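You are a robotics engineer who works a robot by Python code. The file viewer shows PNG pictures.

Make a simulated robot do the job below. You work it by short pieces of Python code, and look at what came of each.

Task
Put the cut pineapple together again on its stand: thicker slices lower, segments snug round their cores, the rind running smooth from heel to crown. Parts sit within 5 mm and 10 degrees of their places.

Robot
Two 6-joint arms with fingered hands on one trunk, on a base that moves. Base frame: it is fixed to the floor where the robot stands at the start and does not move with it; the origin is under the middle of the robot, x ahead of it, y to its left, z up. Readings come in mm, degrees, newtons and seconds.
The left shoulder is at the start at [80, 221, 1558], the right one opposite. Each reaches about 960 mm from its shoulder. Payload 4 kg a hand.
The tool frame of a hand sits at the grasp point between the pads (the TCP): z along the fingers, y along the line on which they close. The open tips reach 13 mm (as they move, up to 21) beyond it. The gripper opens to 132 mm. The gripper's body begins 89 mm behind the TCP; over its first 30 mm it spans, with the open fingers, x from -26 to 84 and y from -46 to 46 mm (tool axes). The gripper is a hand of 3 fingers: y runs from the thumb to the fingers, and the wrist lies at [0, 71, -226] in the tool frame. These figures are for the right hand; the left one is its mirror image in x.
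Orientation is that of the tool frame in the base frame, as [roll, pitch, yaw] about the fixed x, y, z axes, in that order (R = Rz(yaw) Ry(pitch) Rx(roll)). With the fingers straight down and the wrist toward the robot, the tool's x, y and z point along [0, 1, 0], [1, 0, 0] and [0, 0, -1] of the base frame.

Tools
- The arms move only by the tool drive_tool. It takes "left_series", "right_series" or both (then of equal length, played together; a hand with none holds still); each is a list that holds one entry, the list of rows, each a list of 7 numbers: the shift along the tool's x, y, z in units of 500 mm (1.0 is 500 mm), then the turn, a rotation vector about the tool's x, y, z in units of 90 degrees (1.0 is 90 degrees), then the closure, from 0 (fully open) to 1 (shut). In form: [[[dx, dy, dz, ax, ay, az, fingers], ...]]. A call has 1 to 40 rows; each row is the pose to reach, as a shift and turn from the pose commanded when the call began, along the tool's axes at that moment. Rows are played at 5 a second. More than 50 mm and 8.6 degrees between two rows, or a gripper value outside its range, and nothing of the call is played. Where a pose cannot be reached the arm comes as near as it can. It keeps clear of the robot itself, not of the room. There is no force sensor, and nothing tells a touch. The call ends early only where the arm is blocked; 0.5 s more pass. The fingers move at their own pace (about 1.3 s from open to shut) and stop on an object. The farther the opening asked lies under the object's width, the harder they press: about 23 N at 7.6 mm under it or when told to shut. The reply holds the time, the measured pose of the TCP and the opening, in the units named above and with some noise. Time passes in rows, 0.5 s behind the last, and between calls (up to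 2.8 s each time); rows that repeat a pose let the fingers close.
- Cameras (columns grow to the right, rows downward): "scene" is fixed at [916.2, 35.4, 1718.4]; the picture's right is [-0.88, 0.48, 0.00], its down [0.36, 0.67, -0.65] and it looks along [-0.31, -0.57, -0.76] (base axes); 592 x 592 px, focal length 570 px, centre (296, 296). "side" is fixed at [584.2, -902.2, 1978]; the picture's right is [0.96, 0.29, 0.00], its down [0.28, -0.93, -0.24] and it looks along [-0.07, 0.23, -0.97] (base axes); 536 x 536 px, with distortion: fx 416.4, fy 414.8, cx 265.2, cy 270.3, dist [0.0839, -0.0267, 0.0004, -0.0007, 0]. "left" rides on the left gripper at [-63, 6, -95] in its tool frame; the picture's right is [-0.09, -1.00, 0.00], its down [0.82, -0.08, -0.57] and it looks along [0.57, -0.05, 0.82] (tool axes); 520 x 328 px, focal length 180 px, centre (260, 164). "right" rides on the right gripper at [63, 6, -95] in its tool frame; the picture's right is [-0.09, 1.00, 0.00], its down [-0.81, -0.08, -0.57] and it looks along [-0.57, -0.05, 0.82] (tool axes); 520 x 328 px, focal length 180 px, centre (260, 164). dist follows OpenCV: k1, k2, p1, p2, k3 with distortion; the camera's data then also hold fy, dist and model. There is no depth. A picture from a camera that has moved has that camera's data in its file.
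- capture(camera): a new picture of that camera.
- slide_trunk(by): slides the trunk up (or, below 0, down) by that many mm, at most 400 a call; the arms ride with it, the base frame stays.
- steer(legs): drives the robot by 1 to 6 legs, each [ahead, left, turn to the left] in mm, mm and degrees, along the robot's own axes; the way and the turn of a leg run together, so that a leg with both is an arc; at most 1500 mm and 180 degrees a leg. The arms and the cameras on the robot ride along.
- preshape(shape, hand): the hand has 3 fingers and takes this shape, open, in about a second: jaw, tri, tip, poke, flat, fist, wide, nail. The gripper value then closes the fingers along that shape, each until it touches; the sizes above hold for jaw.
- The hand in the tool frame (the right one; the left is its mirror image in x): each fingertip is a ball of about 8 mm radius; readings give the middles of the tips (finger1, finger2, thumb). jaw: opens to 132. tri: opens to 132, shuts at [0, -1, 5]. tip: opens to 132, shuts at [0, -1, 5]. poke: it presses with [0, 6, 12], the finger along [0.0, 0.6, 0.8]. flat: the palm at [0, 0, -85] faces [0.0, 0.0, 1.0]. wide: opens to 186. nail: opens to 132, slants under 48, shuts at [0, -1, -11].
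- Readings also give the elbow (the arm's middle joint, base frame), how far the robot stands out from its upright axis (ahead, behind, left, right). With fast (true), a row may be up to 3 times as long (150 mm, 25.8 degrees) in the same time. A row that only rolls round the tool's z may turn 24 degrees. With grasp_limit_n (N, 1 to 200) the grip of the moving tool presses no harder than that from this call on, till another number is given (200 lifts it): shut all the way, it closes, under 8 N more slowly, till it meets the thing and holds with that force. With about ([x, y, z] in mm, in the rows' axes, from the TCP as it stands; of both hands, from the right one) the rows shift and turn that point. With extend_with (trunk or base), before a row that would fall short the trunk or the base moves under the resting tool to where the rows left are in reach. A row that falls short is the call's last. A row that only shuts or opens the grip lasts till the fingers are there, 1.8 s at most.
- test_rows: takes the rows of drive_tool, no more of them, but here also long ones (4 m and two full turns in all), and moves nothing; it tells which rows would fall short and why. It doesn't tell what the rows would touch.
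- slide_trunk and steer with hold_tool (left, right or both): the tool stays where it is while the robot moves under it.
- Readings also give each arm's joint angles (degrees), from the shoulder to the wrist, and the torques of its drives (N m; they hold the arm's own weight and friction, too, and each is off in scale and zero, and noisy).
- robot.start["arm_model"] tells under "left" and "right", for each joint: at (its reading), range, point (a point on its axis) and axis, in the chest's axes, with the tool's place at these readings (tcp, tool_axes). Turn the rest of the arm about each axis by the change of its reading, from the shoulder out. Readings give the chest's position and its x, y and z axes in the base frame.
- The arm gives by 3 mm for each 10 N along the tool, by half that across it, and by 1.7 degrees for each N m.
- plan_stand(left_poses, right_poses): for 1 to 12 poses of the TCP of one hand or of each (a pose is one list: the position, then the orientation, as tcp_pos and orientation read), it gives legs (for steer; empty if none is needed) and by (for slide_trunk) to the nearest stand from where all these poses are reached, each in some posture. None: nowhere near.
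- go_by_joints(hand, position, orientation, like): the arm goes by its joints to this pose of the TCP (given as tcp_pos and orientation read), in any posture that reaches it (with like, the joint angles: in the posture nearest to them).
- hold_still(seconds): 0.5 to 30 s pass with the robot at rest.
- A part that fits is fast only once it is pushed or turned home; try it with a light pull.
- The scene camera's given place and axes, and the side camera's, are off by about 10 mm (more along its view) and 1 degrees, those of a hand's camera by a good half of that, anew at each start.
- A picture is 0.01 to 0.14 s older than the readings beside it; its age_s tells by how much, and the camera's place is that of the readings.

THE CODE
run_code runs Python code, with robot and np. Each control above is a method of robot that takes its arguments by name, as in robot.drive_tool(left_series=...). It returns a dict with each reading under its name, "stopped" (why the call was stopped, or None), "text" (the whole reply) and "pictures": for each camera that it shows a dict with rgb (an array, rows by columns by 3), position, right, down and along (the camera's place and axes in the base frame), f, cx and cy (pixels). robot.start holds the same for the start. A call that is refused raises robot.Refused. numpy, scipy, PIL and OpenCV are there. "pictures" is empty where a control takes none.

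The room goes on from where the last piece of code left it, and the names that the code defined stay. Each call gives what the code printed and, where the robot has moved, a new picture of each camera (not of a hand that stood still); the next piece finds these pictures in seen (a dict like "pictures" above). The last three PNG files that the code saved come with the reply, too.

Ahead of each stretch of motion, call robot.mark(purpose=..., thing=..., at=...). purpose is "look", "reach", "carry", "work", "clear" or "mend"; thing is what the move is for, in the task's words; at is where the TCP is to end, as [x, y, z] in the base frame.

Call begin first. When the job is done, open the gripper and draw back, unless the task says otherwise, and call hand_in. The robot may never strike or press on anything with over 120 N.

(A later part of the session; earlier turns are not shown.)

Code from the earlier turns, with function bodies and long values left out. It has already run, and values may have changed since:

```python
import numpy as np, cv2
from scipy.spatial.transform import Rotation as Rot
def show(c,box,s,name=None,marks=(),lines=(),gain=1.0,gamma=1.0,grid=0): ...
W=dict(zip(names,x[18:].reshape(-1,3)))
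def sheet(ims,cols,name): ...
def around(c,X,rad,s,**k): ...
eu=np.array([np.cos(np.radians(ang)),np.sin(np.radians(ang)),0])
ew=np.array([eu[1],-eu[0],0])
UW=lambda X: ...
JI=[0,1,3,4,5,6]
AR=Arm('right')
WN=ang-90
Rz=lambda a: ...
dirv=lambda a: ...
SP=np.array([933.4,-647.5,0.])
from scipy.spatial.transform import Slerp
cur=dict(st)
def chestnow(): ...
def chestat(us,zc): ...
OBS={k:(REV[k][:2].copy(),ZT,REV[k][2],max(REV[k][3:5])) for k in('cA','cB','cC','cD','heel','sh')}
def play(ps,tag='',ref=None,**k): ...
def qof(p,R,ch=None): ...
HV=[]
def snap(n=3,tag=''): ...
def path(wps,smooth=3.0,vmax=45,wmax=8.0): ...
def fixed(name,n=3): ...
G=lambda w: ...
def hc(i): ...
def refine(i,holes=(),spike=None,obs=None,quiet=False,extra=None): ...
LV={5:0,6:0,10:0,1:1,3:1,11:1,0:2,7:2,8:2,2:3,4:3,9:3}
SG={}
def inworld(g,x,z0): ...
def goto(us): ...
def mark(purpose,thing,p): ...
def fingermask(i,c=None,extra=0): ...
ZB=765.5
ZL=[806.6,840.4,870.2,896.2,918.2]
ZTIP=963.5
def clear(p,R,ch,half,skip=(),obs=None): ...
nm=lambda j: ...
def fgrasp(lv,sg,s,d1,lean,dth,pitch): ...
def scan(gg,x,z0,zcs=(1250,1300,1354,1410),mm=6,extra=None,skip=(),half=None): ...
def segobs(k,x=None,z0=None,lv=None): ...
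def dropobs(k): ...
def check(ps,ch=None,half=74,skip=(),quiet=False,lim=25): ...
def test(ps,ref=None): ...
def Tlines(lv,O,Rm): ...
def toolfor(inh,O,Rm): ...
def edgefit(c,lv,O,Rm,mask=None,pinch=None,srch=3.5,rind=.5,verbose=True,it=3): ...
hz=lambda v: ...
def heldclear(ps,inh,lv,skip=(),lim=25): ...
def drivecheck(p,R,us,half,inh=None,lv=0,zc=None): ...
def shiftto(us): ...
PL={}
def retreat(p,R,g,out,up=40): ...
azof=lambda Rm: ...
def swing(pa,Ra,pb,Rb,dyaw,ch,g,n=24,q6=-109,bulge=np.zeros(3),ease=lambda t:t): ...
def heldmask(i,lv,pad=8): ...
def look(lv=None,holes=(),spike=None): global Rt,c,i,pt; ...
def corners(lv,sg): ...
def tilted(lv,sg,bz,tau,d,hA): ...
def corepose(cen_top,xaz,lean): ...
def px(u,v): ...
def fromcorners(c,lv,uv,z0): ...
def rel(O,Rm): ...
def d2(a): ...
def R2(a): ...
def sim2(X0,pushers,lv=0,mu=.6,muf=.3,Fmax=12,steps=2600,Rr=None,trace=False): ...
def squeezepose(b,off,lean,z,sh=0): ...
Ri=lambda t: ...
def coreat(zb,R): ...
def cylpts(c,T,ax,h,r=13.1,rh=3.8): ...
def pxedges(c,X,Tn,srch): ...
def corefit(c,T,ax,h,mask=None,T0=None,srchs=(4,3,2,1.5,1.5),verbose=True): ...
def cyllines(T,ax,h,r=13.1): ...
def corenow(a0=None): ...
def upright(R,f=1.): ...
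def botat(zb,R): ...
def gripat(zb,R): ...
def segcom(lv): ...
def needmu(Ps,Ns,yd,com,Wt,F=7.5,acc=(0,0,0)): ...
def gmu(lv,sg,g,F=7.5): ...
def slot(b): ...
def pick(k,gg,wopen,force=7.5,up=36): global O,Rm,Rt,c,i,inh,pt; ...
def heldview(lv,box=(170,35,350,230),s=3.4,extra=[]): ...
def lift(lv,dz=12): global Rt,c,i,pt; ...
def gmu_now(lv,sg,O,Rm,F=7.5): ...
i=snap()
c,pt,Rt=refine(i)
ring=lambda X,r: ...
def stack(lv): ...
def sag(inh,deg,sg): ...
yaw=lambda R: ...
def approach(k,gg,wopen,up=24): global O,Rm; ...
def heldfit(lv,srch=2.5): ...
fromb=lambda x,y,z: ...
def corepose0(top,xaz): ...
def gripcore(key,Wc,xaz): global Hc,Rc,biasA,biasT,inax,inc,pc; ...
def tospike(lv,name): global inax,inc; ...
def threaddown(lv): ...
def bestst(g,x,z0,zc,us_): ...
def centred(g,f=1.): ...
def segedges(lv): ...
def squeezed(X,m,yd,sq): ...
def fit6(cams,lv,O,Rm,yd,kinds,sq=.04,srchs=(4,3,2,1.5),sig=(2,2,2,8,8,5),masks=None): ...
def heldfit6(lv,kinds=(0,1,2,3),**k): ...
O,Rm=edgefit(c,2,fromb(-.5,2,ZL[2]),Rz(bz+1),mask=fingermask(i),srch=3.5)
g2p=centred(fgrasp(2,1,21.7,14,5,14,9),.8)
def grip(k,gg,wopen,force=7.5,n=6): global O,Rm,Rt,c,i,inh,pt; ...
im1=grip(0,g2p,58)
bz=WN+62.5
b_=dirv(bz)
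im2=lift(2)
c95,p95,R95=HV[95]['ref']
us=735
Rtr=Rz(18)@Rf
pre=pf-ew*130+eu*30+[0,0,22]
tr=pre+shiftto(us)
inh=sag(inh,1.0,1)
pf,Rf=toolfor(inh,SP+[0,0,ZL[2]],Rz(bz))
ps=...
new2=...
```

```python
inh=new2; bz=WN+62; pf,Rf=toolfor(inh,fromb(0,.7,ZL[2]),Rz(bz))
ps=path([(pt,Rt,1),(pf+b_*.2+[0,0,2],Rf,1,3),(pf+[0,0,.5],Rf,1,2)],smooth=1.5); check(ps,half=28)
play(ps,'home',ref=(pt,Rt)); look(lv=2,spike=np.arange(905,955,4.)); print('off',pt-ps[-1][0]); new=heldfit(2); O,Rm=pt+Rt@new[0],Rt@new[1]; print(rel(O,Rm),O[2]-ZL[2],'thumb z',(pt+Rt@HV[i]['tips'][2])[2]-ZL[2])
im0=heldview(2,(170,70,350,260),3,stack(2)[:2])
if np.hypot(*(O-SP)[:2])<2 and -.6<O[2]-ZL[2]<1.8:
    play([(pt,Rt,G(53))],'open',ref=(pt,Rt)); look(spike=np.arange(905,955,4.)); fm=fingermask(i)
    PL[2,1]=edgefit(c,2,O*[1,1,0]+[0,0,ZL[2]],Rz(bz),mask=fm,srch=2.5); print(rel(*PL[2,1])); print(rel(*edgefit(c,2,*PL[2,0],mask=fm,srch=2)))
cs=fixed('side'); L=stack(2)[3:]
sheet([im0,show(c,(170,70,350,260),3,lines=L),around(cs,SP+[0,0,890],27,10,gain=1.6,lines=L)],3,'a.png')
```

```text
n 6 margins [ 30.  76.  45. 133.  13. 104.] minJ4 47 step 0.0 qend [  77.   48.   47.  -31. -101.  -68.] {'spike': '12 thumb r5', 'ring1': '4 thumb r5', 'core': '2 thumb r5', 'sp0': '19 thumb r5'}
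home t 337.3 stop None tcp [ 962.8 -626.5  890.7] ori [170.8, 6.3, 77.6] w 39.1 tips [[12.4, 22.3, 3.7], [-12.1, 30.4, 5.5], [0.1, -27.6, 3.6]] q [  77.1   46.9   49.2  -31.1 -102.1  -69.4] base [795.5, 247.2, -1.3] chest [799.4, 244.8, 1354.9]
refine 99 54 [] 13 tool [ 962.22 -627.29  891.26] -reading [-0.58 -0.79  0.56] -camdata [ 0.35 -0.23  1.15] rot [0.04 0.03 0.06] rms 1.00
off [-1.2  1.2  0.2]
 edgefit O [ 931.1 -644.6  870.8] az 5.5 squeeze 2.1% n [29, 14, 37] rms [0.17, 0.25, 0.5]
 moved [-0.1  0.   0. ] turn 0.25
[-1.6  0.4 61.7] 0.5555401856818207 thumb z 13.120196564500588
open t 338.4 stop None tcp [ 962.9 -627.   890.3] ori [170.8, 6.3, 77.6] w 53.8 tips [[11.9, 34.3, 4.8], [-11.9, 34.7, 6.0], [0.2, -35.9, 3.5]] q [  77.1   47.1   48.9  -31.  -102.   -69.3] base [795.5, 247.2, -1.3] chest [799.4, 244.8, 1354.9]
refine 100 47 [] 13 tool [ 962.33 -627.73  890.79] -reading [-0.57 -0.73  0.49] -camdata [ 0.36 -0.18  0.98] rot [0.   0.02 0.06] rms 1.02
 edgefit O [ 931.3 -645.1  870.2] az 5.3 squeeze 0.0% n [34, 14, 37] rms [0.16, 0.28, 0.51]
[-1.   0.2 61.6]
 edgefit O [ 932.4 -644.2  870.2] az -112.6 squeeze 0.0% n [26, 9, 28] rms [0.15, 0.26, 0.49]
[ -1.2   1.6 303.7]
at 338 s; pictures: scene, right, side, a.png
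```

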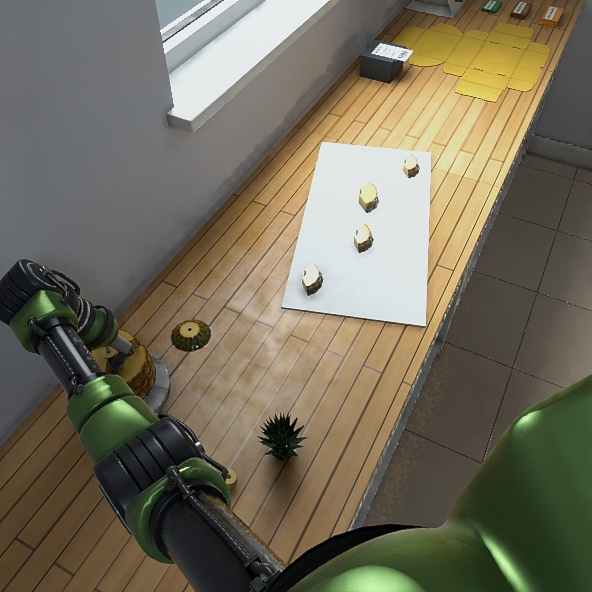

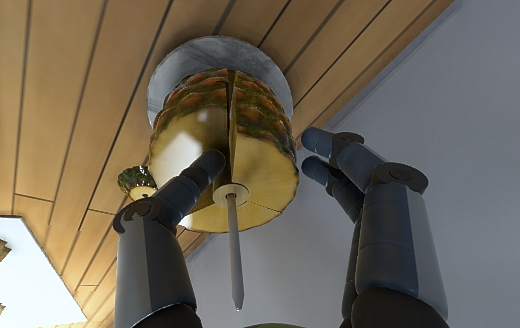

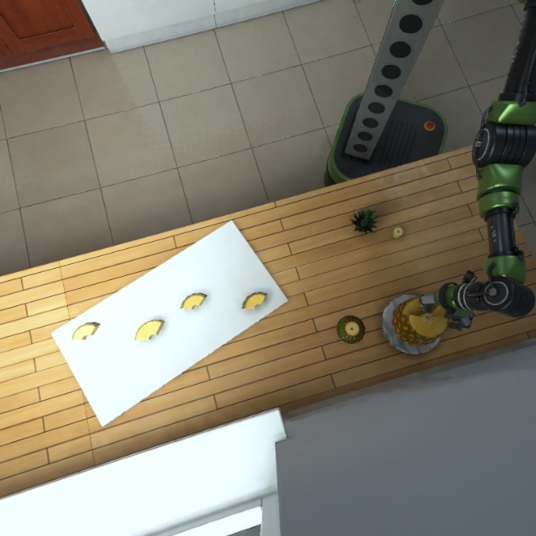

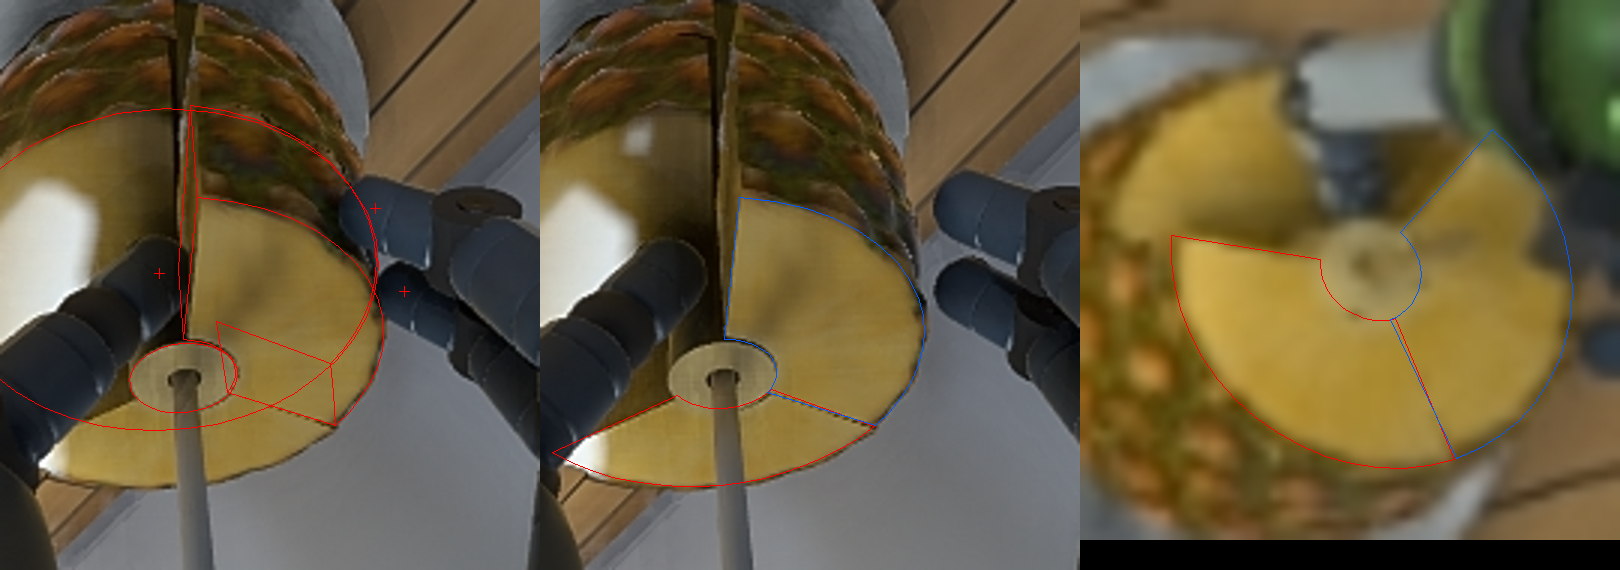

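```python
PL[2,0]=edgefit(c,2,*PL[2,0],mask=fm,srch=2,verbose=False); dropobs('sp0'); dropobs('sp1')
for j in(0,1): OBS.update(segobs('p%d'%j,np.r_[PL[2,j][0][:2],azof(PL[2,j][1])],ZL[2],2))
for s,d1,dth,pitch in((18,3,4.5,2),(18,6,4.5,1.5),(18,6,5,2.5),(18,10,5,3),(19,6,5,2.5)): g=fgrasp(2,-1,s,d1,0,dth,pitch); print(s,d1,dth,pitch,gmu(2,-1,g),g[2])
g2f=centred(fgrasp(2,-1,18,6,0,5,2.5),.8); print(scan(g2f,SG[7],ZB,zcs=(1355,)),g2f[2])
pg,Rg=inworld(g2f,SG[7],ZB); ch=chestnow()
for us,dw in((-130,0),(-170,0)):
    tr=pg+[0,0,105]+shiftto(us)+ew*dw; print(us,tr,UW(tr),yaw(Rg),qof(tr,Rg).round(0),qof(pg,Rg,chestat(us,1355)).round(0))
    rt=retreat(pt,Rt,G(53),-ew*60+eu*10,up=34); pa=rt[-1][0]; print(pa,qof(pa,Rt).round(0))
    w=swing(pa,Rt,tr,Rg,-((yaw(Rt)-yaw(Rg))%360),ch,G(62),bulge=-ew*15+[0,0,10],ease=lambda t:1-(1-t)**2)
    ps=path(rt+w[1:],smooth=2); check(ps,half=37,lim=40); P=np.array([p[0] for p in ps]); print('   len',np.linalg.norm(np.diff(P,axis=0),axis=1).sum().round(),'z',P[:,2].min().round(),P[:,2].max().round())
    drivecheck(tr,Rg,us,40)
```

```text
18 3 4.5 2 (0.486328125, [np.float64(3.9), np.float64(4.2), np.float64(4.5)]) 47.20000000000209
18 6 4.5 1.5 (0.4921875, [np.float64(4.5), np.float64(4.7), np.float64(4.5)]) 46.250000000002146
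18 6 5 2.5 (0.474609375, [np.float64(3.9), np.float64(4.2), np.float64(5.0)]) 46.15000000000215
18 10 5 3 (0.46875, [np.float64(3.4), np.float64(3.8), np.float64(5.0)]) 44.55000000000224
19 6 5 2.5 (0.4921875, [np.float64(3.9), np.float64(4.2), np.float64(5.0)]) 45.70000000000218
1355 L -525..0(31@-350) wall 268 spike 692 50.10000000000193
-130 [ 948.9 -414.1  897.4] [559.3 299.7] -103.8145873207873 [  86.   10.  108.   37. -103.  121.] [ 88.   7.  95.  36. -90. 110.]
[ 932.8 -567.5  924.2] [  78.   35.   75.  -34. -114.  -79.]
  swing tilt 45
 n 34 margins [ 21.  76.  38. 121.   2.  51.] minJ4 48 step 8.0 qend [  85.   10.  108.   37. -103.  121.] {'spike': '15 thumb r0', 'heel': '35 thumb r0', 'ring1': '6 thumb r0', 'core': '5 thumb r0', 'sp0': '20 thumb r0', 'sp1': '-1 finger r0'}
   len 350.0 z 894.0 948.0
  drive {'crown': '46 finger t0.20'}
-170 [ 982.2 -391.8  897.4] [599.3 299.7] -103.8145873207873 [  81.    8.  112.   35. -101.  125.] [ 83.   4.  99.  35. -88. 114.]
[ 932.8 -567.5  924.2] [  78.   35.   75.  -34. -114.  -79.]
  swing tilt 45
 n 34 margins [ 26.  74.  34. 121.   2.  47.] minJ4 48 step 8.0 qend [  81.    8.  112.   35. -101.  125.] {'spike': '15 thumb r0', 'heel': '36 thumb r0', 'ring1': '6 thumb r0', 'core': '5 thumb r0', 'sp0': '20 thumb r0', 'sp1': '-1 finger r0'}
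   len 371.0 z 894.0 950.0
  drive {'crown': '45 finger t0.20'}
at 338 s; pictures: none, as the robot has not moved
```

```python
us=-110; tr=pg+[0,0,105]+shiftto(us)+ew*10
w=swing(pa,Rt,tr,Rg,-((yaw(Rt)-yaw(Rg))%360),ch,G(63),bulge=-ew*15+[0,0,10],ease=lambda t:1-(1-t)**2); ps=path(rt+w[1:],smooth=2); check(ps,half=37,lim=40); drivecheck(tr,Rg,us,40)
if test(ps,ref=(pt,Rt)):
    mark('reach','pineapple segment (third slice, third)',pg)
    play(ps,'swing',ref=(pt,Rt))
    if abs(cur['right_joint angles'][JI[5]]-119)<15:
        goto(us); look(); approach(7,g2f,63,up=20).save('a.png')
```

```text
swing tilt 44
 n 34 margins [ 20.  76.  41. 122.   2.  53.] minJ4 48 step 8.0 qend [  87.   13.  105.   37. -103.  119.] {'spike': '15 thumb r0', 'heel': '35 thumb r0', 'ring1': '6 thumb r0', 'core': '5 thumb r0', 'sp0': '20 thumb r0', 'sp1': '-1 finger r0'}
  drive {'crown': '55 finger t0.15'}
 test: every row is in reach | max step 22.8 mm 9.0 deg
swing t 345.6 stop None tcp [ 939.4 -432.1  896.3] ori [177.6, -0.2, -103.8] w 63.4 tips [[11.8, 38.7, 5.2], [-11.9, 39.9, 4.7], [-0.5, -40.6, 3.9]] q [  87.6   12.8  105.2   37.4 -103.4  118.5] base [795.5, 247.2, -1.3] chest [799.4, 246.1, 1355.1]
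steer t 350.2 stop None tcp [ 238.4 -890.7  896.1] ori [177.5, -0.4, -103.5] w 63.4 tips [[11.8, 38.7, 5.2], [-11.9, 39.9, 4.7], [-0.5, -40.6, 3.9]] q [  87.6   12.8  105.3   37.4 -103.3  118.5] base [85.3, -212.6, -1.2] chest [91.7, -213.1, 1354.8]
refine 101 100 [] 0 tool [ 237.71 -890.73  896.29] -reading [-0.69 -0.03  0.19] -camdata [ 0.35  0.66 -0.03] rot [ 0.01  0.04 -0.13] rms 1.32
 n 7 margins [ 18.  75.  43. 127.  13.  54.] minJ4 96 step 2.0 qend [ 89.   9.  96.  36. -94. 109.] {'s7': '12 finger r6'}
over t 352.0 stop None tcp [ 215.7 -885.6  810.7] ori [177.6, 0.1, -103.8] w 63.4 tips [[11.8, 38.7, 5.2], [-11.9, 39.9, 4.7], [-0.5, -40.6, 3.9]] q [ 90.2   8.8  96.1  36.7 -94.3 109. ] base [85.2, -212.7, -1.2] chest [91.7, -214.2, 1355.3]
refine 102 39 [] 0 tool [ 215.77 -885.69  812.34] -reading [ 0.07 -0.09  1.64] -camdata [ 0.24 -0.53  0.22] rot [ 0.05 -0.02  0.03] rms 1.39
 off [-1.  -0.5 -0.1]
 edgefit O [ 240.7 -907.4  765.5] az 143.6 squeeze 0.0% n [34, 14, 37] rms [0.18, 0.55, 0.68]
 was [ 237.9 -909.7  140.2]
at 352 s; pictures: scene, right, left, side, a.png
```

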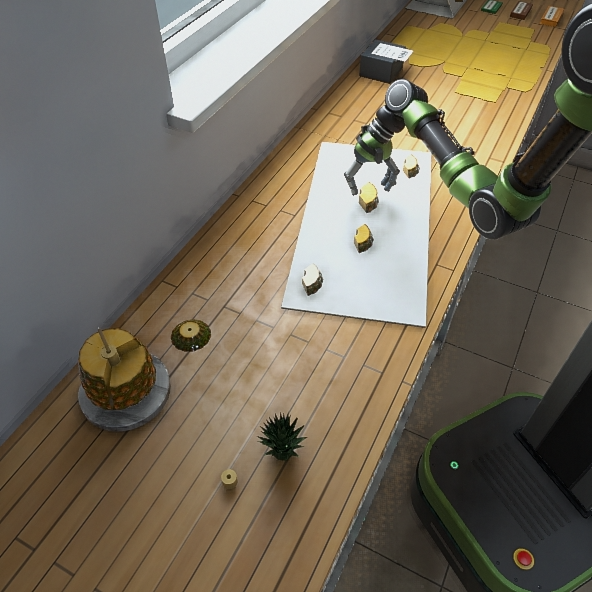

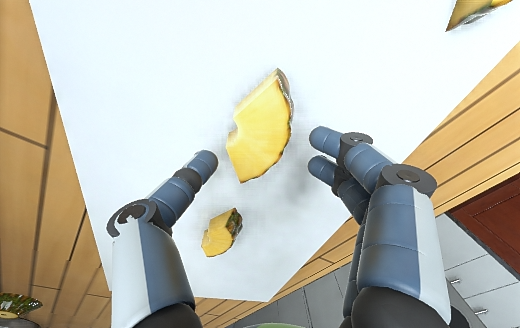

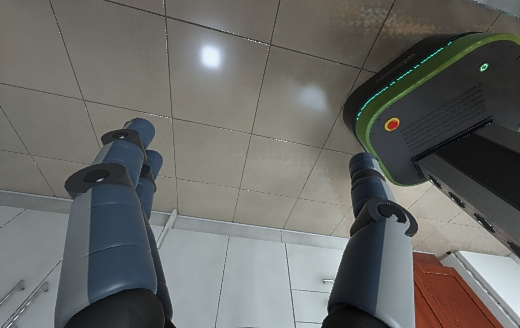

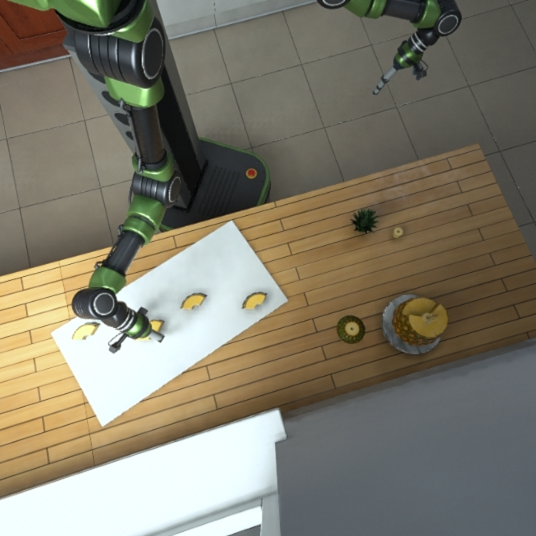

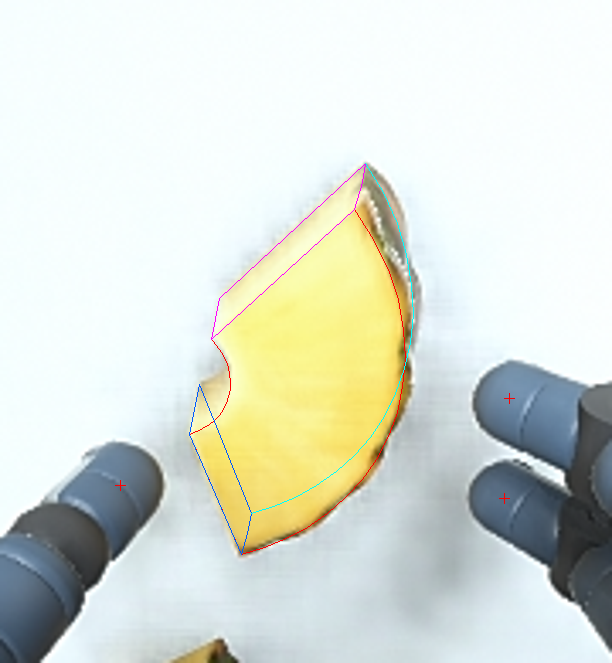

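```python
im1=grip(7,g2f,63)
bz=WN+182.6; b_=dirv(bz); pf,Rf=toolfor(inh,SP+[0,0,ZL[2]+16],Rz(bz)); mark('carry','pineapple segment (third slice, third)',pf)
im2=lift(2); sheet([im1,im2],2,'a.png'); new=heldfit6(2,(0,1,2,3,4))
print(pf,yaw(Rf),'tips z',(pf+HV[i]['tips']@Rf.T)[:,2]-ZL[3])
for us in(420,450):
    check([(pf+b_*55+[0,0,12],Rf),(pf,Rf)],chestat(us,1355),half=30,skip=('heel',))
    for xaz in(-105,-90,-75):
        p1,R1=corepose0(W['cD'],xaz); p2,_=corepose0([*SP[:2],ZL[4]],xaz); p3=p2+[0,0,ZTIP+6-ZL[3]]
        print(xaz,end=''); check([(p1,R1),(p3,R1),(p2,R1)],chestat(us,1355),half=31,skip=('cD','core'),lim=30)
```

```text
grip t 355.3 stop None tcp [ 219.  -882.8  793.1] ori [177.3, 0.2, -100.8] w 42.3 tips [[11.9, 32.0, 5.2], [-11.9, 23.7, 5.0], [0.4, -30.0, 3.7]] q [ 90.    8.6  92.9  37.  -93.5 104.7] base [85.2, -212.7, -1.2] chest [91.7, -214.2, 1355.3]
refine 103 23 [] 0 tool [ 218.53 -882.04  791.38] -reading [-0.47  0.76 -1.72] -camdata [0.68 0.77 0.45] rot [-0.02  0.03 -0.1 ] rms 1.33
 off [ 0.4  2.2 -1. ]
 edgefit O [ 240.7 -906.9  765.5] az 143.2 squeeze 3.0% n [34, 14, 37] rms [0.12, 0.8, 0.7]
 was [ 240.7 -907.4  143.6]
 mu ((0.52734375, [np.float64(5.6), np.float64(5.7), np.float64(5.2)]), array([[ 56.3,  18.3,  22.1],
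       [ 59.3,  -6.7,  22. ],
       [  5.7, -19.4,  20.8]]))
lift t 356.4 stop None tcp [ 217.5 -884.2  804.4] ori [177.4, 0.0, -100.8] w 42.0 tips [[12.6, 31.2, 5.0], [-11.9, 23.7, 5.0], [0.4, -30.0, 3.7]] q [ 90.    8.9  94.6  37.1 -95.  105.9] base [85.2, -212.7, -1.2] chest [91.7, -214.3, 1355.3]
refine 104 33 [] 0 tool [ 218.62 -882.93  803.65] -reading [ 1.12  1.27 -0.75] -camdata [ 1.78  0.92 -0.24] rot [-0.14 -0.02 -0.01] rms 1.47
 fit6 [ 0.6  1.  -1.2  0.8 -3.4  0.1  3.6] cost 5 O [ 242.1 -906.6  777.9] az 143.1 up [-3.4 -0.7]
 moved [-1.1 -0.4  1.2] turn [ 3.2 -1.4 -0.1]
[ 917.6 -615.9  912.1] -117.51099748673536 tips z [12.3 12.  10.8]
 n 2 margins [ 47.  84.  44. 145.  27.  20.] minJ4 89 step 13.0 qend [ 59.  25.  89.  19. -82. 151.] {'spike': '9 thumb r1', 'core': '4 thumb r1', 'sp0': '21 thumb r1', 'sp1': '2 thumb r1'}
-105 n 3 margins [ 46.  51.  32. 136.  24.  30.] minJ4 81 step 50.0 qend [ 61.  30.  81.  28. -82. 137.] {'table': '5 finger r0', 'spike': '20 finger r2', 'crown': '-7 finger r0', 'sp0': '5 finger r2', 'sp1': '5 thumb r2'}
-90 n 3 margins [ 45.  53.  34. 129.  18.  43.] minJ4 77 step 50.0 qend [ 62.  33.  77.  35. -89. 123.] {'table': '5 finger r0', 'spike': '20 finger r2', 'crown': '-7 finger r0', 'sp0': '5 finger r2', 'sp1': '5 thumb r2'}
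-75 n 3 margins [ 44.  55.  36. 124.  11.  55.] minJ4 72 step 50.0 qend [ 63.  35.  72.  39. -96. 110.] {'table': '5 finger r0', 'spike': '20 finger r2', 'crown': '-8 finger r0', 'sp0': '5 finger r2', 'sp1': '5 thumb r2'}
 n 2 margins [ 43.  84.  45. 143.  26.  23.] minJ4 89 step 13.0 qend [ 63.  25.  89.  21. -83. 148.] {'spike': '9 thumb r1', 'core': '4 thumb r1', 'sp0': '21 thumb r1', 'sp1': '2 thumb r1'}
-105 n 3 margins [ 43.  51.  32. 135.  23.  33.] minJ4 80 step 50.0 qend [ 64.  31.  80.  29. -83. 134.] {'table': '5 finger r0', 'spike': '20 finger r2', 'crown': '-7 finger r0', 'sp0': '5 finger r2', 'sp1': '5 thumb r2'}
-90 n 3 margins [ 42.  53.  34. 128.  17.  45.] minJ4 76 step 50.0 qend [ 65.  33.  76.  36. -90. 121.] {'table': '5 finger r0', 'spike': '20 finger r2', 'crown': '-7 finger r0', 'sp0': '5 finger r2', 'sp1': '5 thumb r2'}
-75 n 3 margins [ 41.  55.  36. 123.  10.  58.] minJ4 71 step 50.0 qend [ 66.  36.  71.  40. -97. 108.] {'table': '5 finger r0', 'spike': '20 finger r2', 'crown': '-8 finger r0', 'sp0': '5 finger r2', 'sp1': '5 thumb r2'}
at 356 s; pictures: scene, right, side, a.png
```

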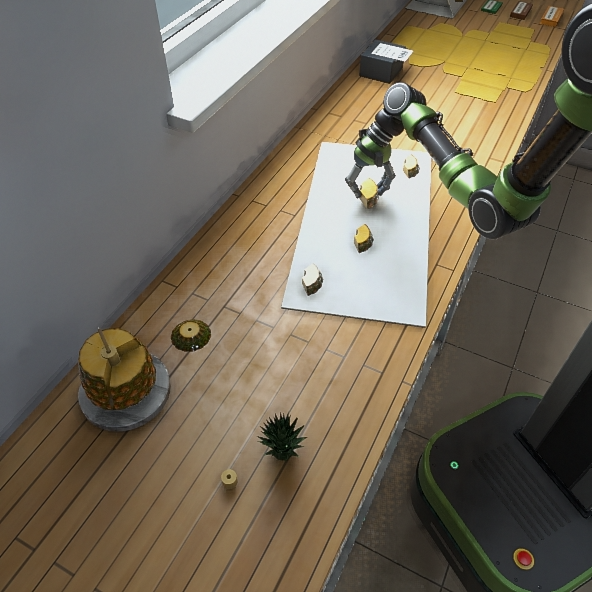

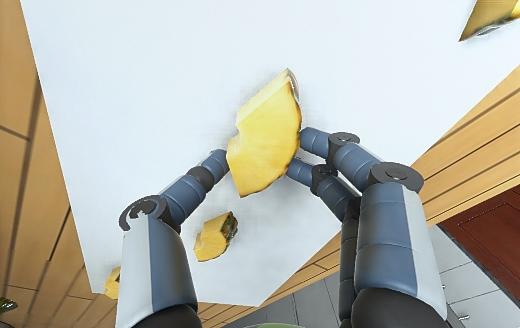

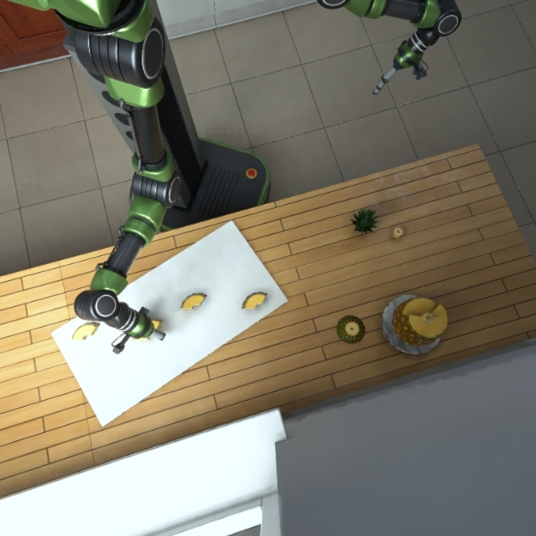

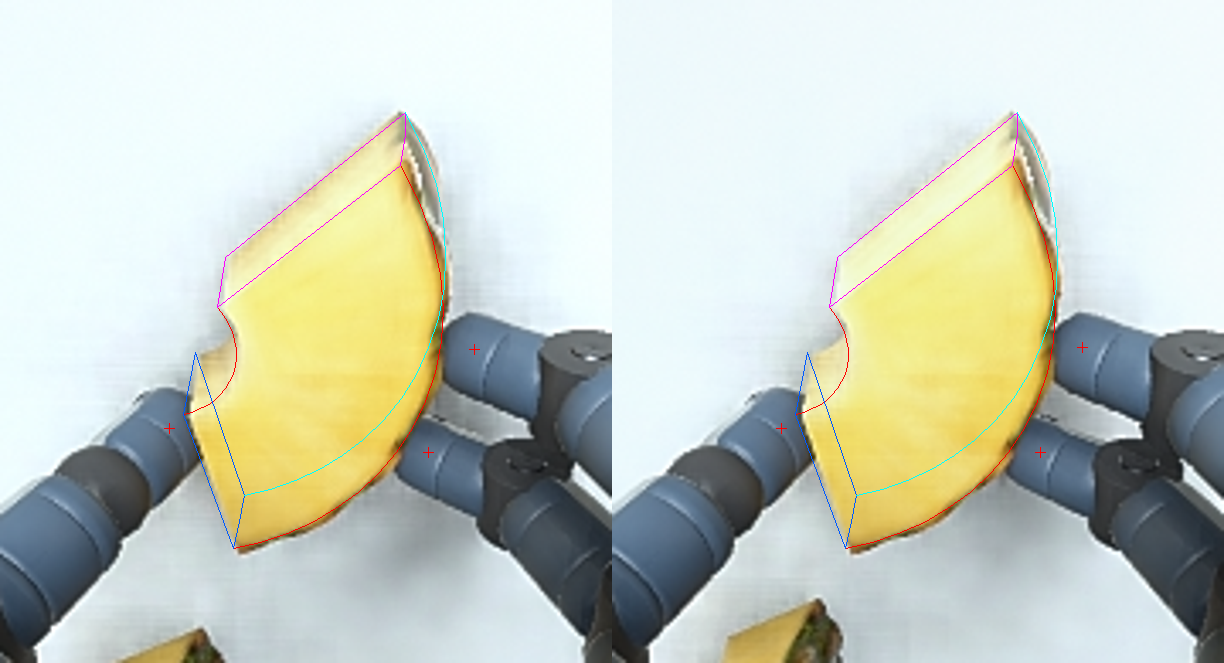

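```python
for us in(450,520,600):
    ch=chestat(us,1355); q=qof(pf,Rf,ch); o=[]
    for xaz in range(-170,-10,15):
        p1,R1=corepose0(W['cD'],xaz); q1,d=clear(p1,R1,ch,30)
        if q1 is not None: o.append('%d: m%.0f h%s crown %.0f %s'%(xaz,AR.margin(q1).min(),'RL'[int(q1[5]>0)],d['crown'].min(),nm(d['crown'].argmin())))
    print(us,q.round(0),o)
cc=fixed('scene'); cs=fixed('side'); X=np.array([727,-397,820.])
L=[ring(np.array([727,-397,z]),r) for z,r in((761,20),(820,48),(875,48))]
sheet([around(cc,X,45,7,gain=1.8,lines=L),around(cs,X,30,10,gain=1.8,lines=L)],2,'a.png')
```

```text
450 [ 63.  25.  89.  21. -83. 148.] ['-170: m30 hR crown -8 cam', '-155: m11 hR crown -8 cam', '-140: m-5 hL crown -4 cam', '-125: m16 hL crown 3 finger', '-110: m32 hL crown -5 finger', '-95: m33 hL crown -8 finger', '-80: m28 hL crown -6 finger', '-65: m18 hL crown -7 finger', '-50: m8 hL crown -1 finger', '-35: m-0 hL crown 9 finger', '-20: m-8 hL crown 21 palm']
520 [ 70.  27.  86.  24. -85. 141.] ['-170: m15 hR crown -8 cam', '-155: m-6 hR crown -8 cam', '-140: m12 hL crown -4 cam', '-125: m31 hL crown 3 finger', '-110: m33 hL crown -5 finger', '-95: m30 hL crown -8 finger', '-80: m20 hL crown -6 finger', '-65: m10 hL crown -7 finger', '-50: m1 hL crown -1 finger', '-35: m-7 hL crown 9 finger', '-20: m-14 hL crown 21 palm']
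600 [ 78.  31.  80.  28. -86. 134.] ['-170: m-3 hR crown -8 cam', '-155: m8 hL crown -8 cam', '-140: m24 hL crown -4 cam', '-125: m22 hL crown 3 finger', '-110: m20 hL crown -5 finger', '-95: m19 hL crown -8 finger', '-80: m12 hL crown -6 finger', '-65: m3 hL crown -7 finger', '-50: m-5 hL crown -1 finger', '-35: m-12 hL crown 9 finger', '-20: m-18 hL crown 21 palm']
at 356 s; pictures: a.png
```

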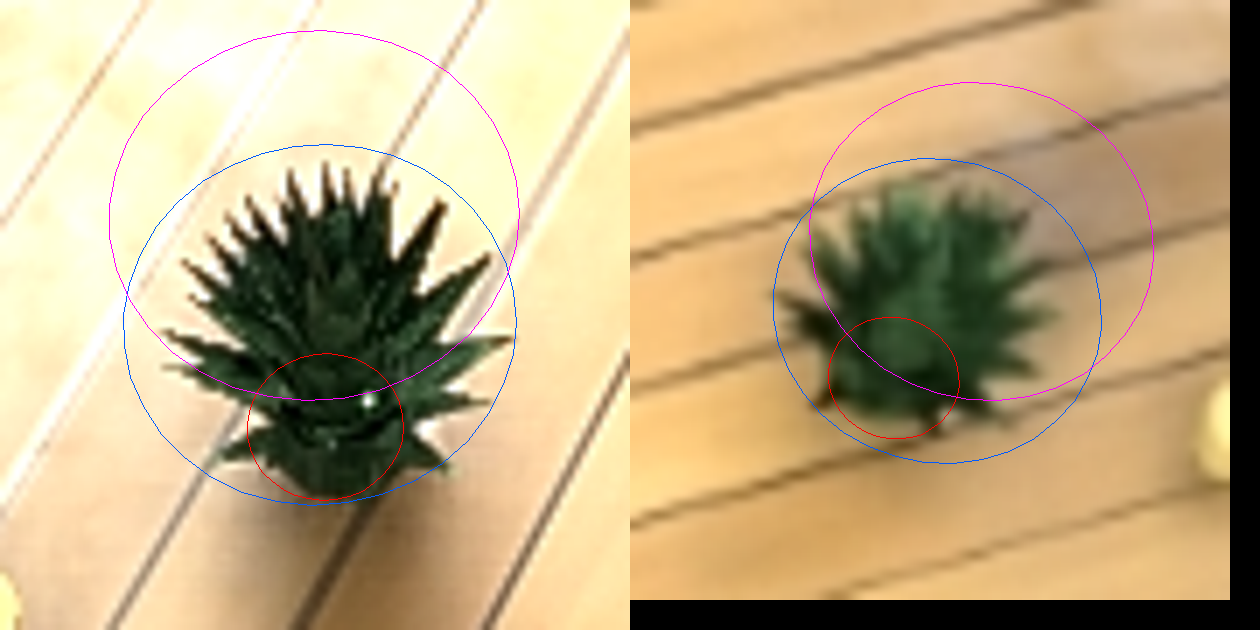

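```python
dropobs('crown'); CR=np.array([727.,-397]); OBS.update({'crown.0':(CR,760.5,830,46),'crown.1':(CR,760.5,855,38),'crown.2':(CR,760.5,875,25)})
us=500; pf,Rf=toolfor(inh,fromb(-1.3,.5,ZL[2]+16.2),Rz(bz)); pre=pf+b_*56+[0,0,10]; tr=pre+shiftto(us)
ps=path([(pt,Rt,1),(pt+[0,0,35],Rt,1,16),(tr,Rf,1,30)],smooth=3.5); check(ps,half=30); heldclear(ps,inh,2,lim=40); drivecheck(tr,Rf,us,30,inh,2)
p1,R1=corepose0(W['cD'],-132); check([(p1+[0,0,40],R1),(p1,R1)],chestat(us,1355),half=30,lim=30)
if test(ps,ref=(pt,Rt)):
    play(ps,'carry',ref=(pt,Rt)); goto(us); look(lv=2,spike=np.arange(905,955,4.))
    ps=path([(pt,Rt,1),(pf+b_*20+[0,0,2],Rf,1,14),(pf+b_*8,Rf,1,6)],smooth=2.5); check(ps,half=30,skip=('heel',))
    play(ps,'near',ref=(pt,Rt)); look(lv=2,spike=np.arange(920,955,3.)); print('off',pt-ps[-1][0]); new=heldfit6(2,(0,1,2,3,4))
    for j in(0,1):
        O,Rm=edgefit(c,2,*PL[2,j],mask=fingermask(i)|heldmask(i,2),srch=2); print(rel(O,Rm),rel(*PL[2,j]))
    sheet([heldview(2,(130,20,350,240),2.8,stack(2)),show(c,(130,20,350,240),2.8)],2,'a.png')
```

```text
n 12 margins [ 18.  75.  45. 127.  18.  27.] minJ4 95 step 6.0 qend [ 68.  19. 100.  24. -90. 145.] {}
  held {'table': '15 r0'}
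  drive {'spike': '28 thumb t0.95', 'ring1': '38 thumb t0.95', 'core': '47 thumb t0.95', 'sp0': '37 thumb t0.90', 'sp1': '41 thumb t1.00'}
  held {'ring1': '26 r20', 'sp0': '40 r19'}
 n 2 margins [ 42.  49.  24. 148.  46.  16.] minJ4 116 step 7.0 qend [ 65. -17. 116.  16. -63. 154.] {'table': '5 finger r1', 'cD': '9 finger r1', 'crown': '10 finger r1'}
 test: every row is in reach | max step 29.8 mm 2.7 deg
carry t 359.5 stop None tcp [ 384.  -907.2  922.2] ori [177.5, 0.1, -117.3] w 42.0 tips [[12.6, 31.2, 5.0], [-11.9, 23.7, 5.0], [0.4, -30.0, 3.7]] q [ 68.8  18.9 101.5  24.5 -90.6 144.4] base [85.2, -212.7, -1.2] chest [92.2, -214.6, 1355.3]
steer t 363.3 stop None tcp [ 870.5 -572.3  923.8] ori [177.6, 0.0, -117.9] w 42.0 tips [[12.6, 31.2, 5.0], [-11.9, 23.7, 5.0], [0.4, -30.0, 3.7]] q [ 68.8  18.9 101.4  24.5 -90.6 144.4] base [579.7, 126.8, -1.6] chest [584.2, 124.6, 1354.7]
refine 105 78 [] 13 tool [ 869.81 -571.83  923.17] -reading [-0.69  0.47 -0.63] -camdata [ 0.22 -0.6   0.05] rot [-0.03 -0.01 -0.01] rms 1.45
 n 8 margins [ 39.  86.  47. 140.  25.  27.] minJ4 88 step 3.0 qend [ 65.  26.  88.  23. -84. 145.] {'spike': '13 thumb r7', 'core': '8 thumb r7', 'sp1': '2 thumb r7'}
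near t 365.2 stop None tcp [ 912.1 -606.8  911.9] ori [177.5, 0.0, -117.4] w 41.5 tips [[12.6, 31.2, 5.0], [-12.1, 22.5, 4.6], [0.4, -30.0, 3.7]] q [ 65.8  25.4  89.5  23.3 -85.  144.2] base [579.7, 126.8, -1.6] chest [584.9, 123.3, 1354.9]
refine 106 67 [] 12 tool [ 911.17 -608.07  912.39] -reading [-0.93 -1.27  0.49] -camdata [0.34 0.2  0.79] rot [-0.05  0.07 -0.01] rms 1.67
off [-1.4  0.1  0.1]
 fit6 [-0.4 -0.3  0.6 -0.4 -1.7  0.5  2.6] cost 6 O [ 925.5 -638.5  887.9] az 127.0 up [-1.7  0.5]
 moved [ 0.5  0.2 -0.6] turn [ 1.7 -0.4 -0.6]
 edgefit O [ 932.3 -643.9  870.2] az -113.4 squeeze 0.0% n [28, 14, 37] rms [0.17, 0.21, 0.57]
[ -1.5   1.8 302.9] [ -1.2   1.6 303.7]
 edgefit O [ 931.4 -644.6  870.2] az 4.9 squeeze 0.0% n [19, 11, 23] rms [0.2, 0.2, 0.55]
[-1.3  0.6 61.2] [-1.   0.2 61.6]
at 365 s; pictures: scene, right, left, side, a.png
```

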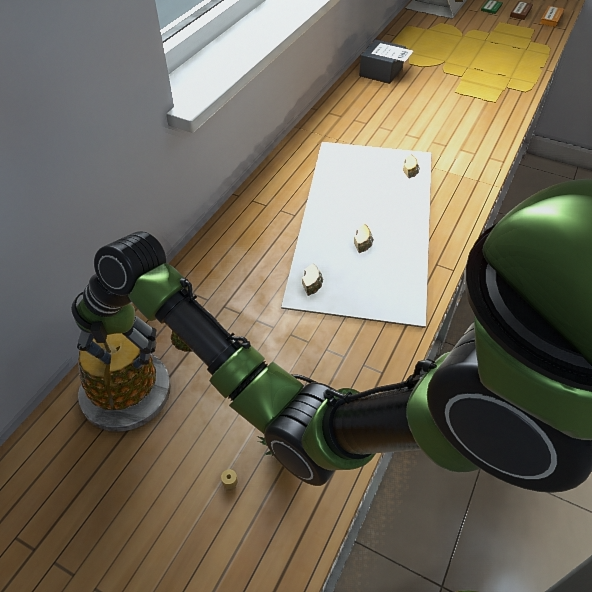

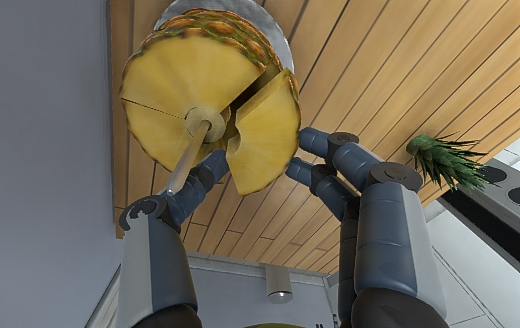

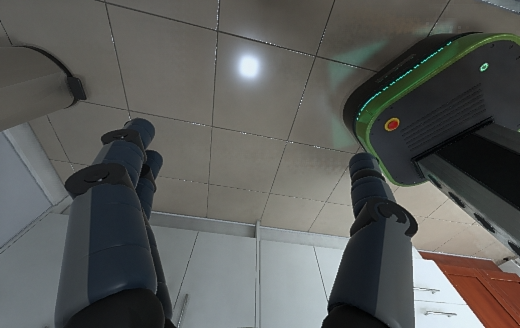

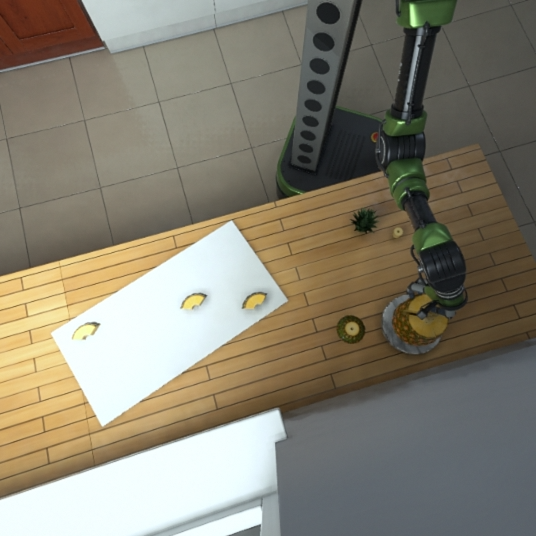

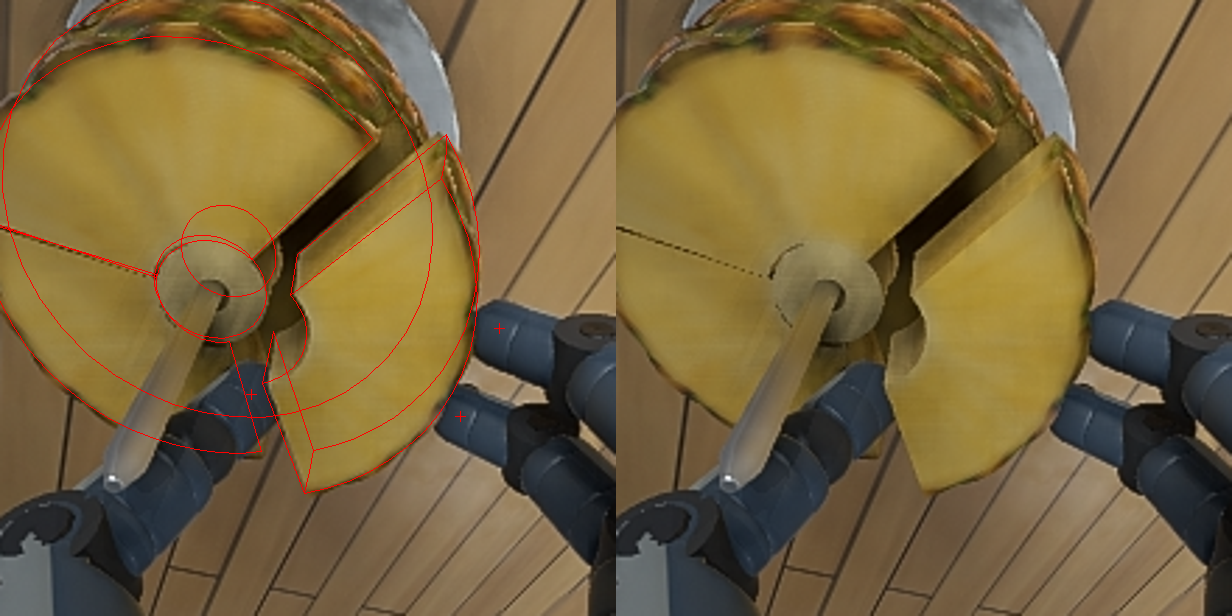

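```python
inh=(inh[0]+[.3,0,0],inh[1]); bz=WN+182; pf,Rf=toolfor(inh,fromb(-1.9,.9,ZL[2]+16.4),Rz(bz))
def frontin(lv,tgt,wopen,zs):
    global O,Rm
    ps=path([(pt,Rt,1),(pf,Rf,1,3)],smooth=1.5); play(ps,'in',ref=(pt,Rt)); look(lv=lv,spike=zs); print('off',pt-pf)
    O,Rm=pt+Rt@inh[0],Rt@inh[1]; r_=rel(O,Rm); th=(pt+Rt@HV[i]['tips'][2])[2]-ZL[lv+1]-8; print(r_,O[2]-ZL[lv],'thumb over neighbour',th)
    im0=heldview(lv,(130,20,350,240),2.8,stack(lv))
    if abs(r_[1]-tgt[1])<1.3 and abs(r_[0]-tgt[0])<1.3 and th>2.2:
        play([(pt,Rt,G(wopen))],'open',ref=(pt,Rt)); look(spike=zs); fm=fingermask(i)
        PL[lv,2]=(O*[1,1,0]+[0,0,ZL[lv]],Rz(bz))
        for j in(0,1,2):
            PL[lv,j]=edgefit(c,lv,*PL[lv,j],mask=fm,srch=2.5); print(rel(*PL[lv,j]))
    sheet([im0,show(c,(130,20,350,240),2.8,lines=stack(lv)[3:])],2,'a.png'); show(c,(130,20,350,240),3.5).save('b.png')
frontin(2,(-1.9,.9),56,np.arange(920,955,3.))
```

```text
in t 366.6 stop None tcp [ 918.8 -612.8  911.6] ori [177.4, 0.2, -118.4] w 41.4 tips [[12.6, 31.2, 5.0], [-12.1, 22.5, 4.6], [0.4, -30.0, 3.7]] q [ 65.2  26.7  87.5  22.5 -83.9 145.4] base [579.7, 126.8, -1.6] chest [584.9, 123.3, 1354.9]
refine 107 64 [] 12 tool [ 919.21 -614.18  912.57] -reading [ 0.41 -1.38  0.97] -camdata [ 0.53 -0.5  -0.66] rot [0.07 0.09 0.02] rms 3.81
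off [ 1.4 -0.7  0.1]
[ -0.6   1.5 181.7] 16.435009514929675 thumb over neighbour 3.2282089931230757
at 367 s; pictures: scene, right, side, a.png, b.png
```

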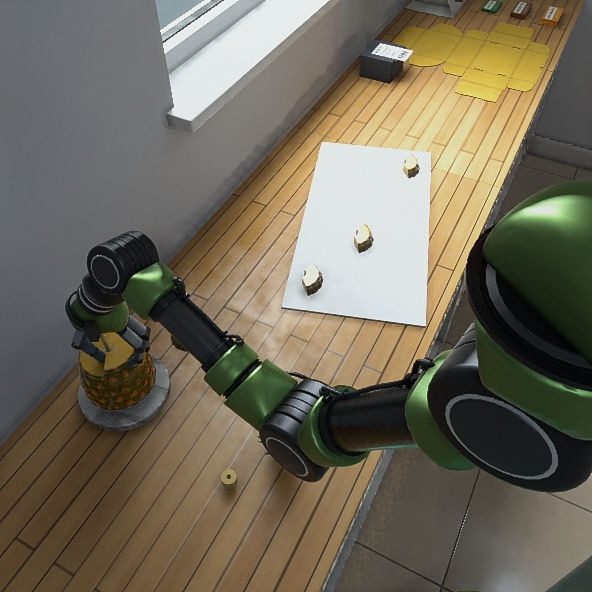

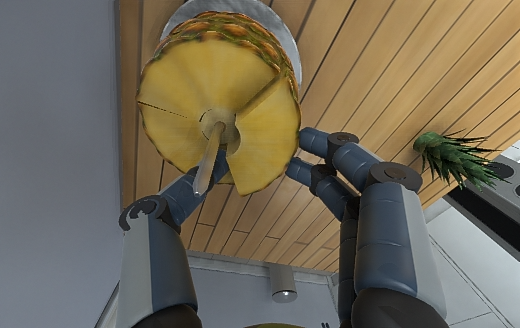

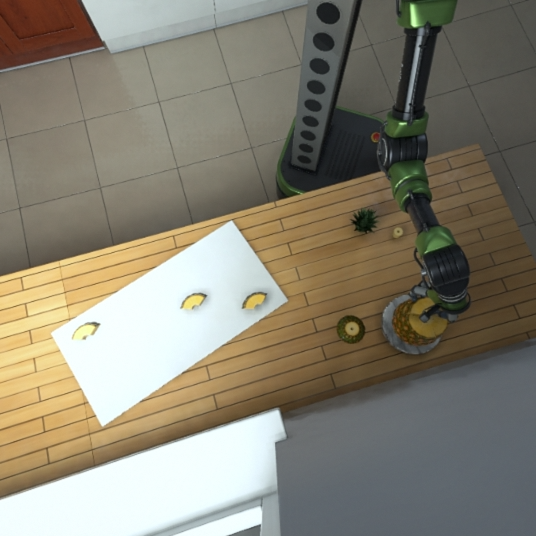

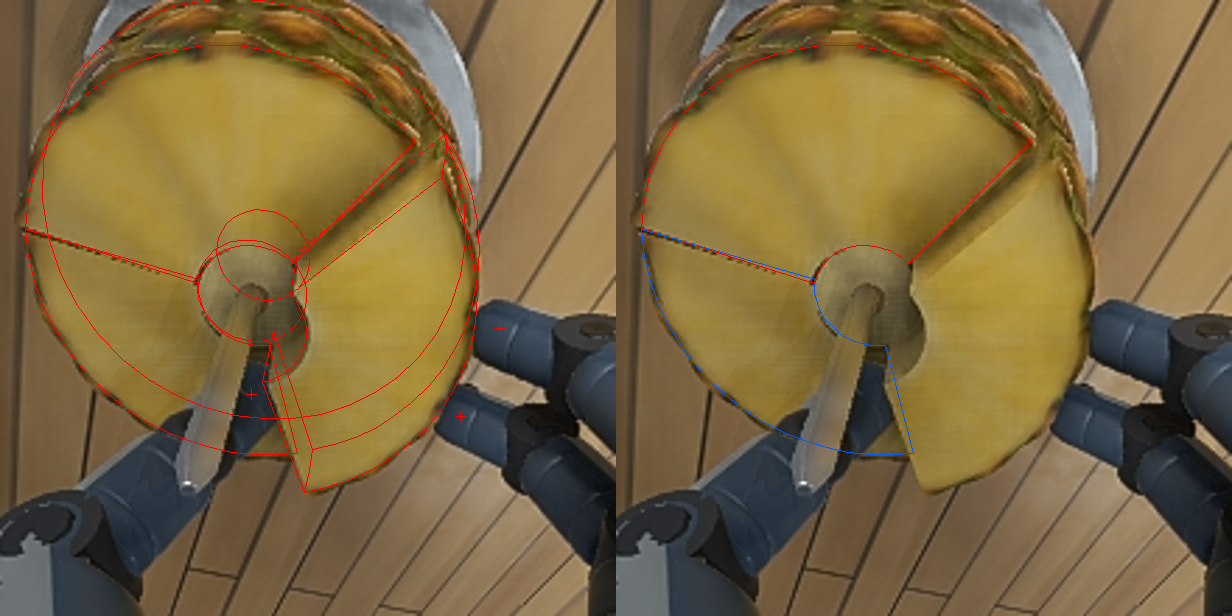

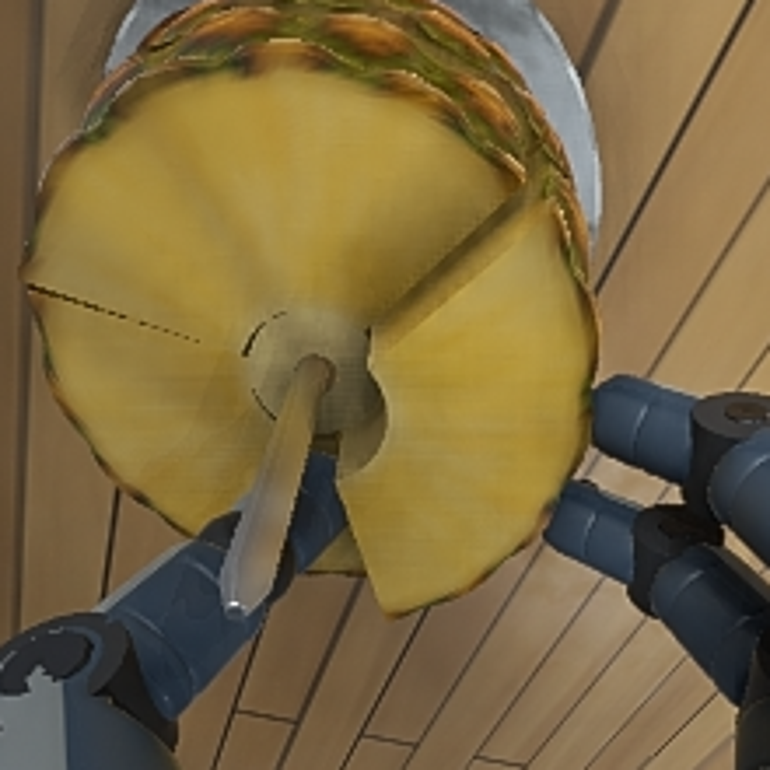

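```python
zs=np.arange(920,955,3.)
play([(pt,Rt,G(55))],'open',ref=(pt,Rt)); look(spike=zs); fm=fingermask(i)
PL[2,2]=(O*[1,1,0]+[0,0,ZL[2]],Rz(bz))
for j in(0,1,2):
    PL[2,j]=edgefit(c,2,*PL[2,j],mask=fm,srch=2.5); print(rel(*PL[2,j]))
sheet([show(c,(130,20,350,240),2.8),show(c,(130,20,350,240),2.8,lines=stack(2)[3:])],2,'a.png')
```

```text
open t 367.6 stop None tcp [ 918.8 -612.7  911.8] ori [177.4, 0.2, -118.4] w 55.5 tips [[11.5, 35.7, 5.1], [-11.9, 35.2, 5.0], [0.2, -37.0, 4.1]] q [ 65.2  26.7  87.6  22.4 -83.9 145.4] base [579.7, 126.8, -1.6] chest [584.9, 123.4, 1354.9]
refine 108 78 [] 12 tool [ 918.78 -614.11  912.56] -reading [-0.02 -1.41  0.76] -camdata [ 0.02 -0.52 -0.84] rot [0.04 0.03 0.05] rms 0.46
 edgefit O [ 932.7 -644.1  870.2] az -113.9 squeeze 0.0% n [34, 14, 37] rms [0.13, 0.19, 0.81]
[ -1.1   1.9 302.4]
 edgefit O [ 931.2 -644.5  870.2] az 4.6 squeeze 0.0% n [34, 11, 26] rms [0.17, 0.36, 0.54]
[-1.5  0.5 60.9]
 edgefit O [ 933.1 -645.4  870.2] az 127.1 squeeze 0.0% n [34, 14, 37] rms [0.16, 0.21, 0.57]
[  0.2   1.6 183.4]
at 368 s; pictures: scene, right, side, a.png
```

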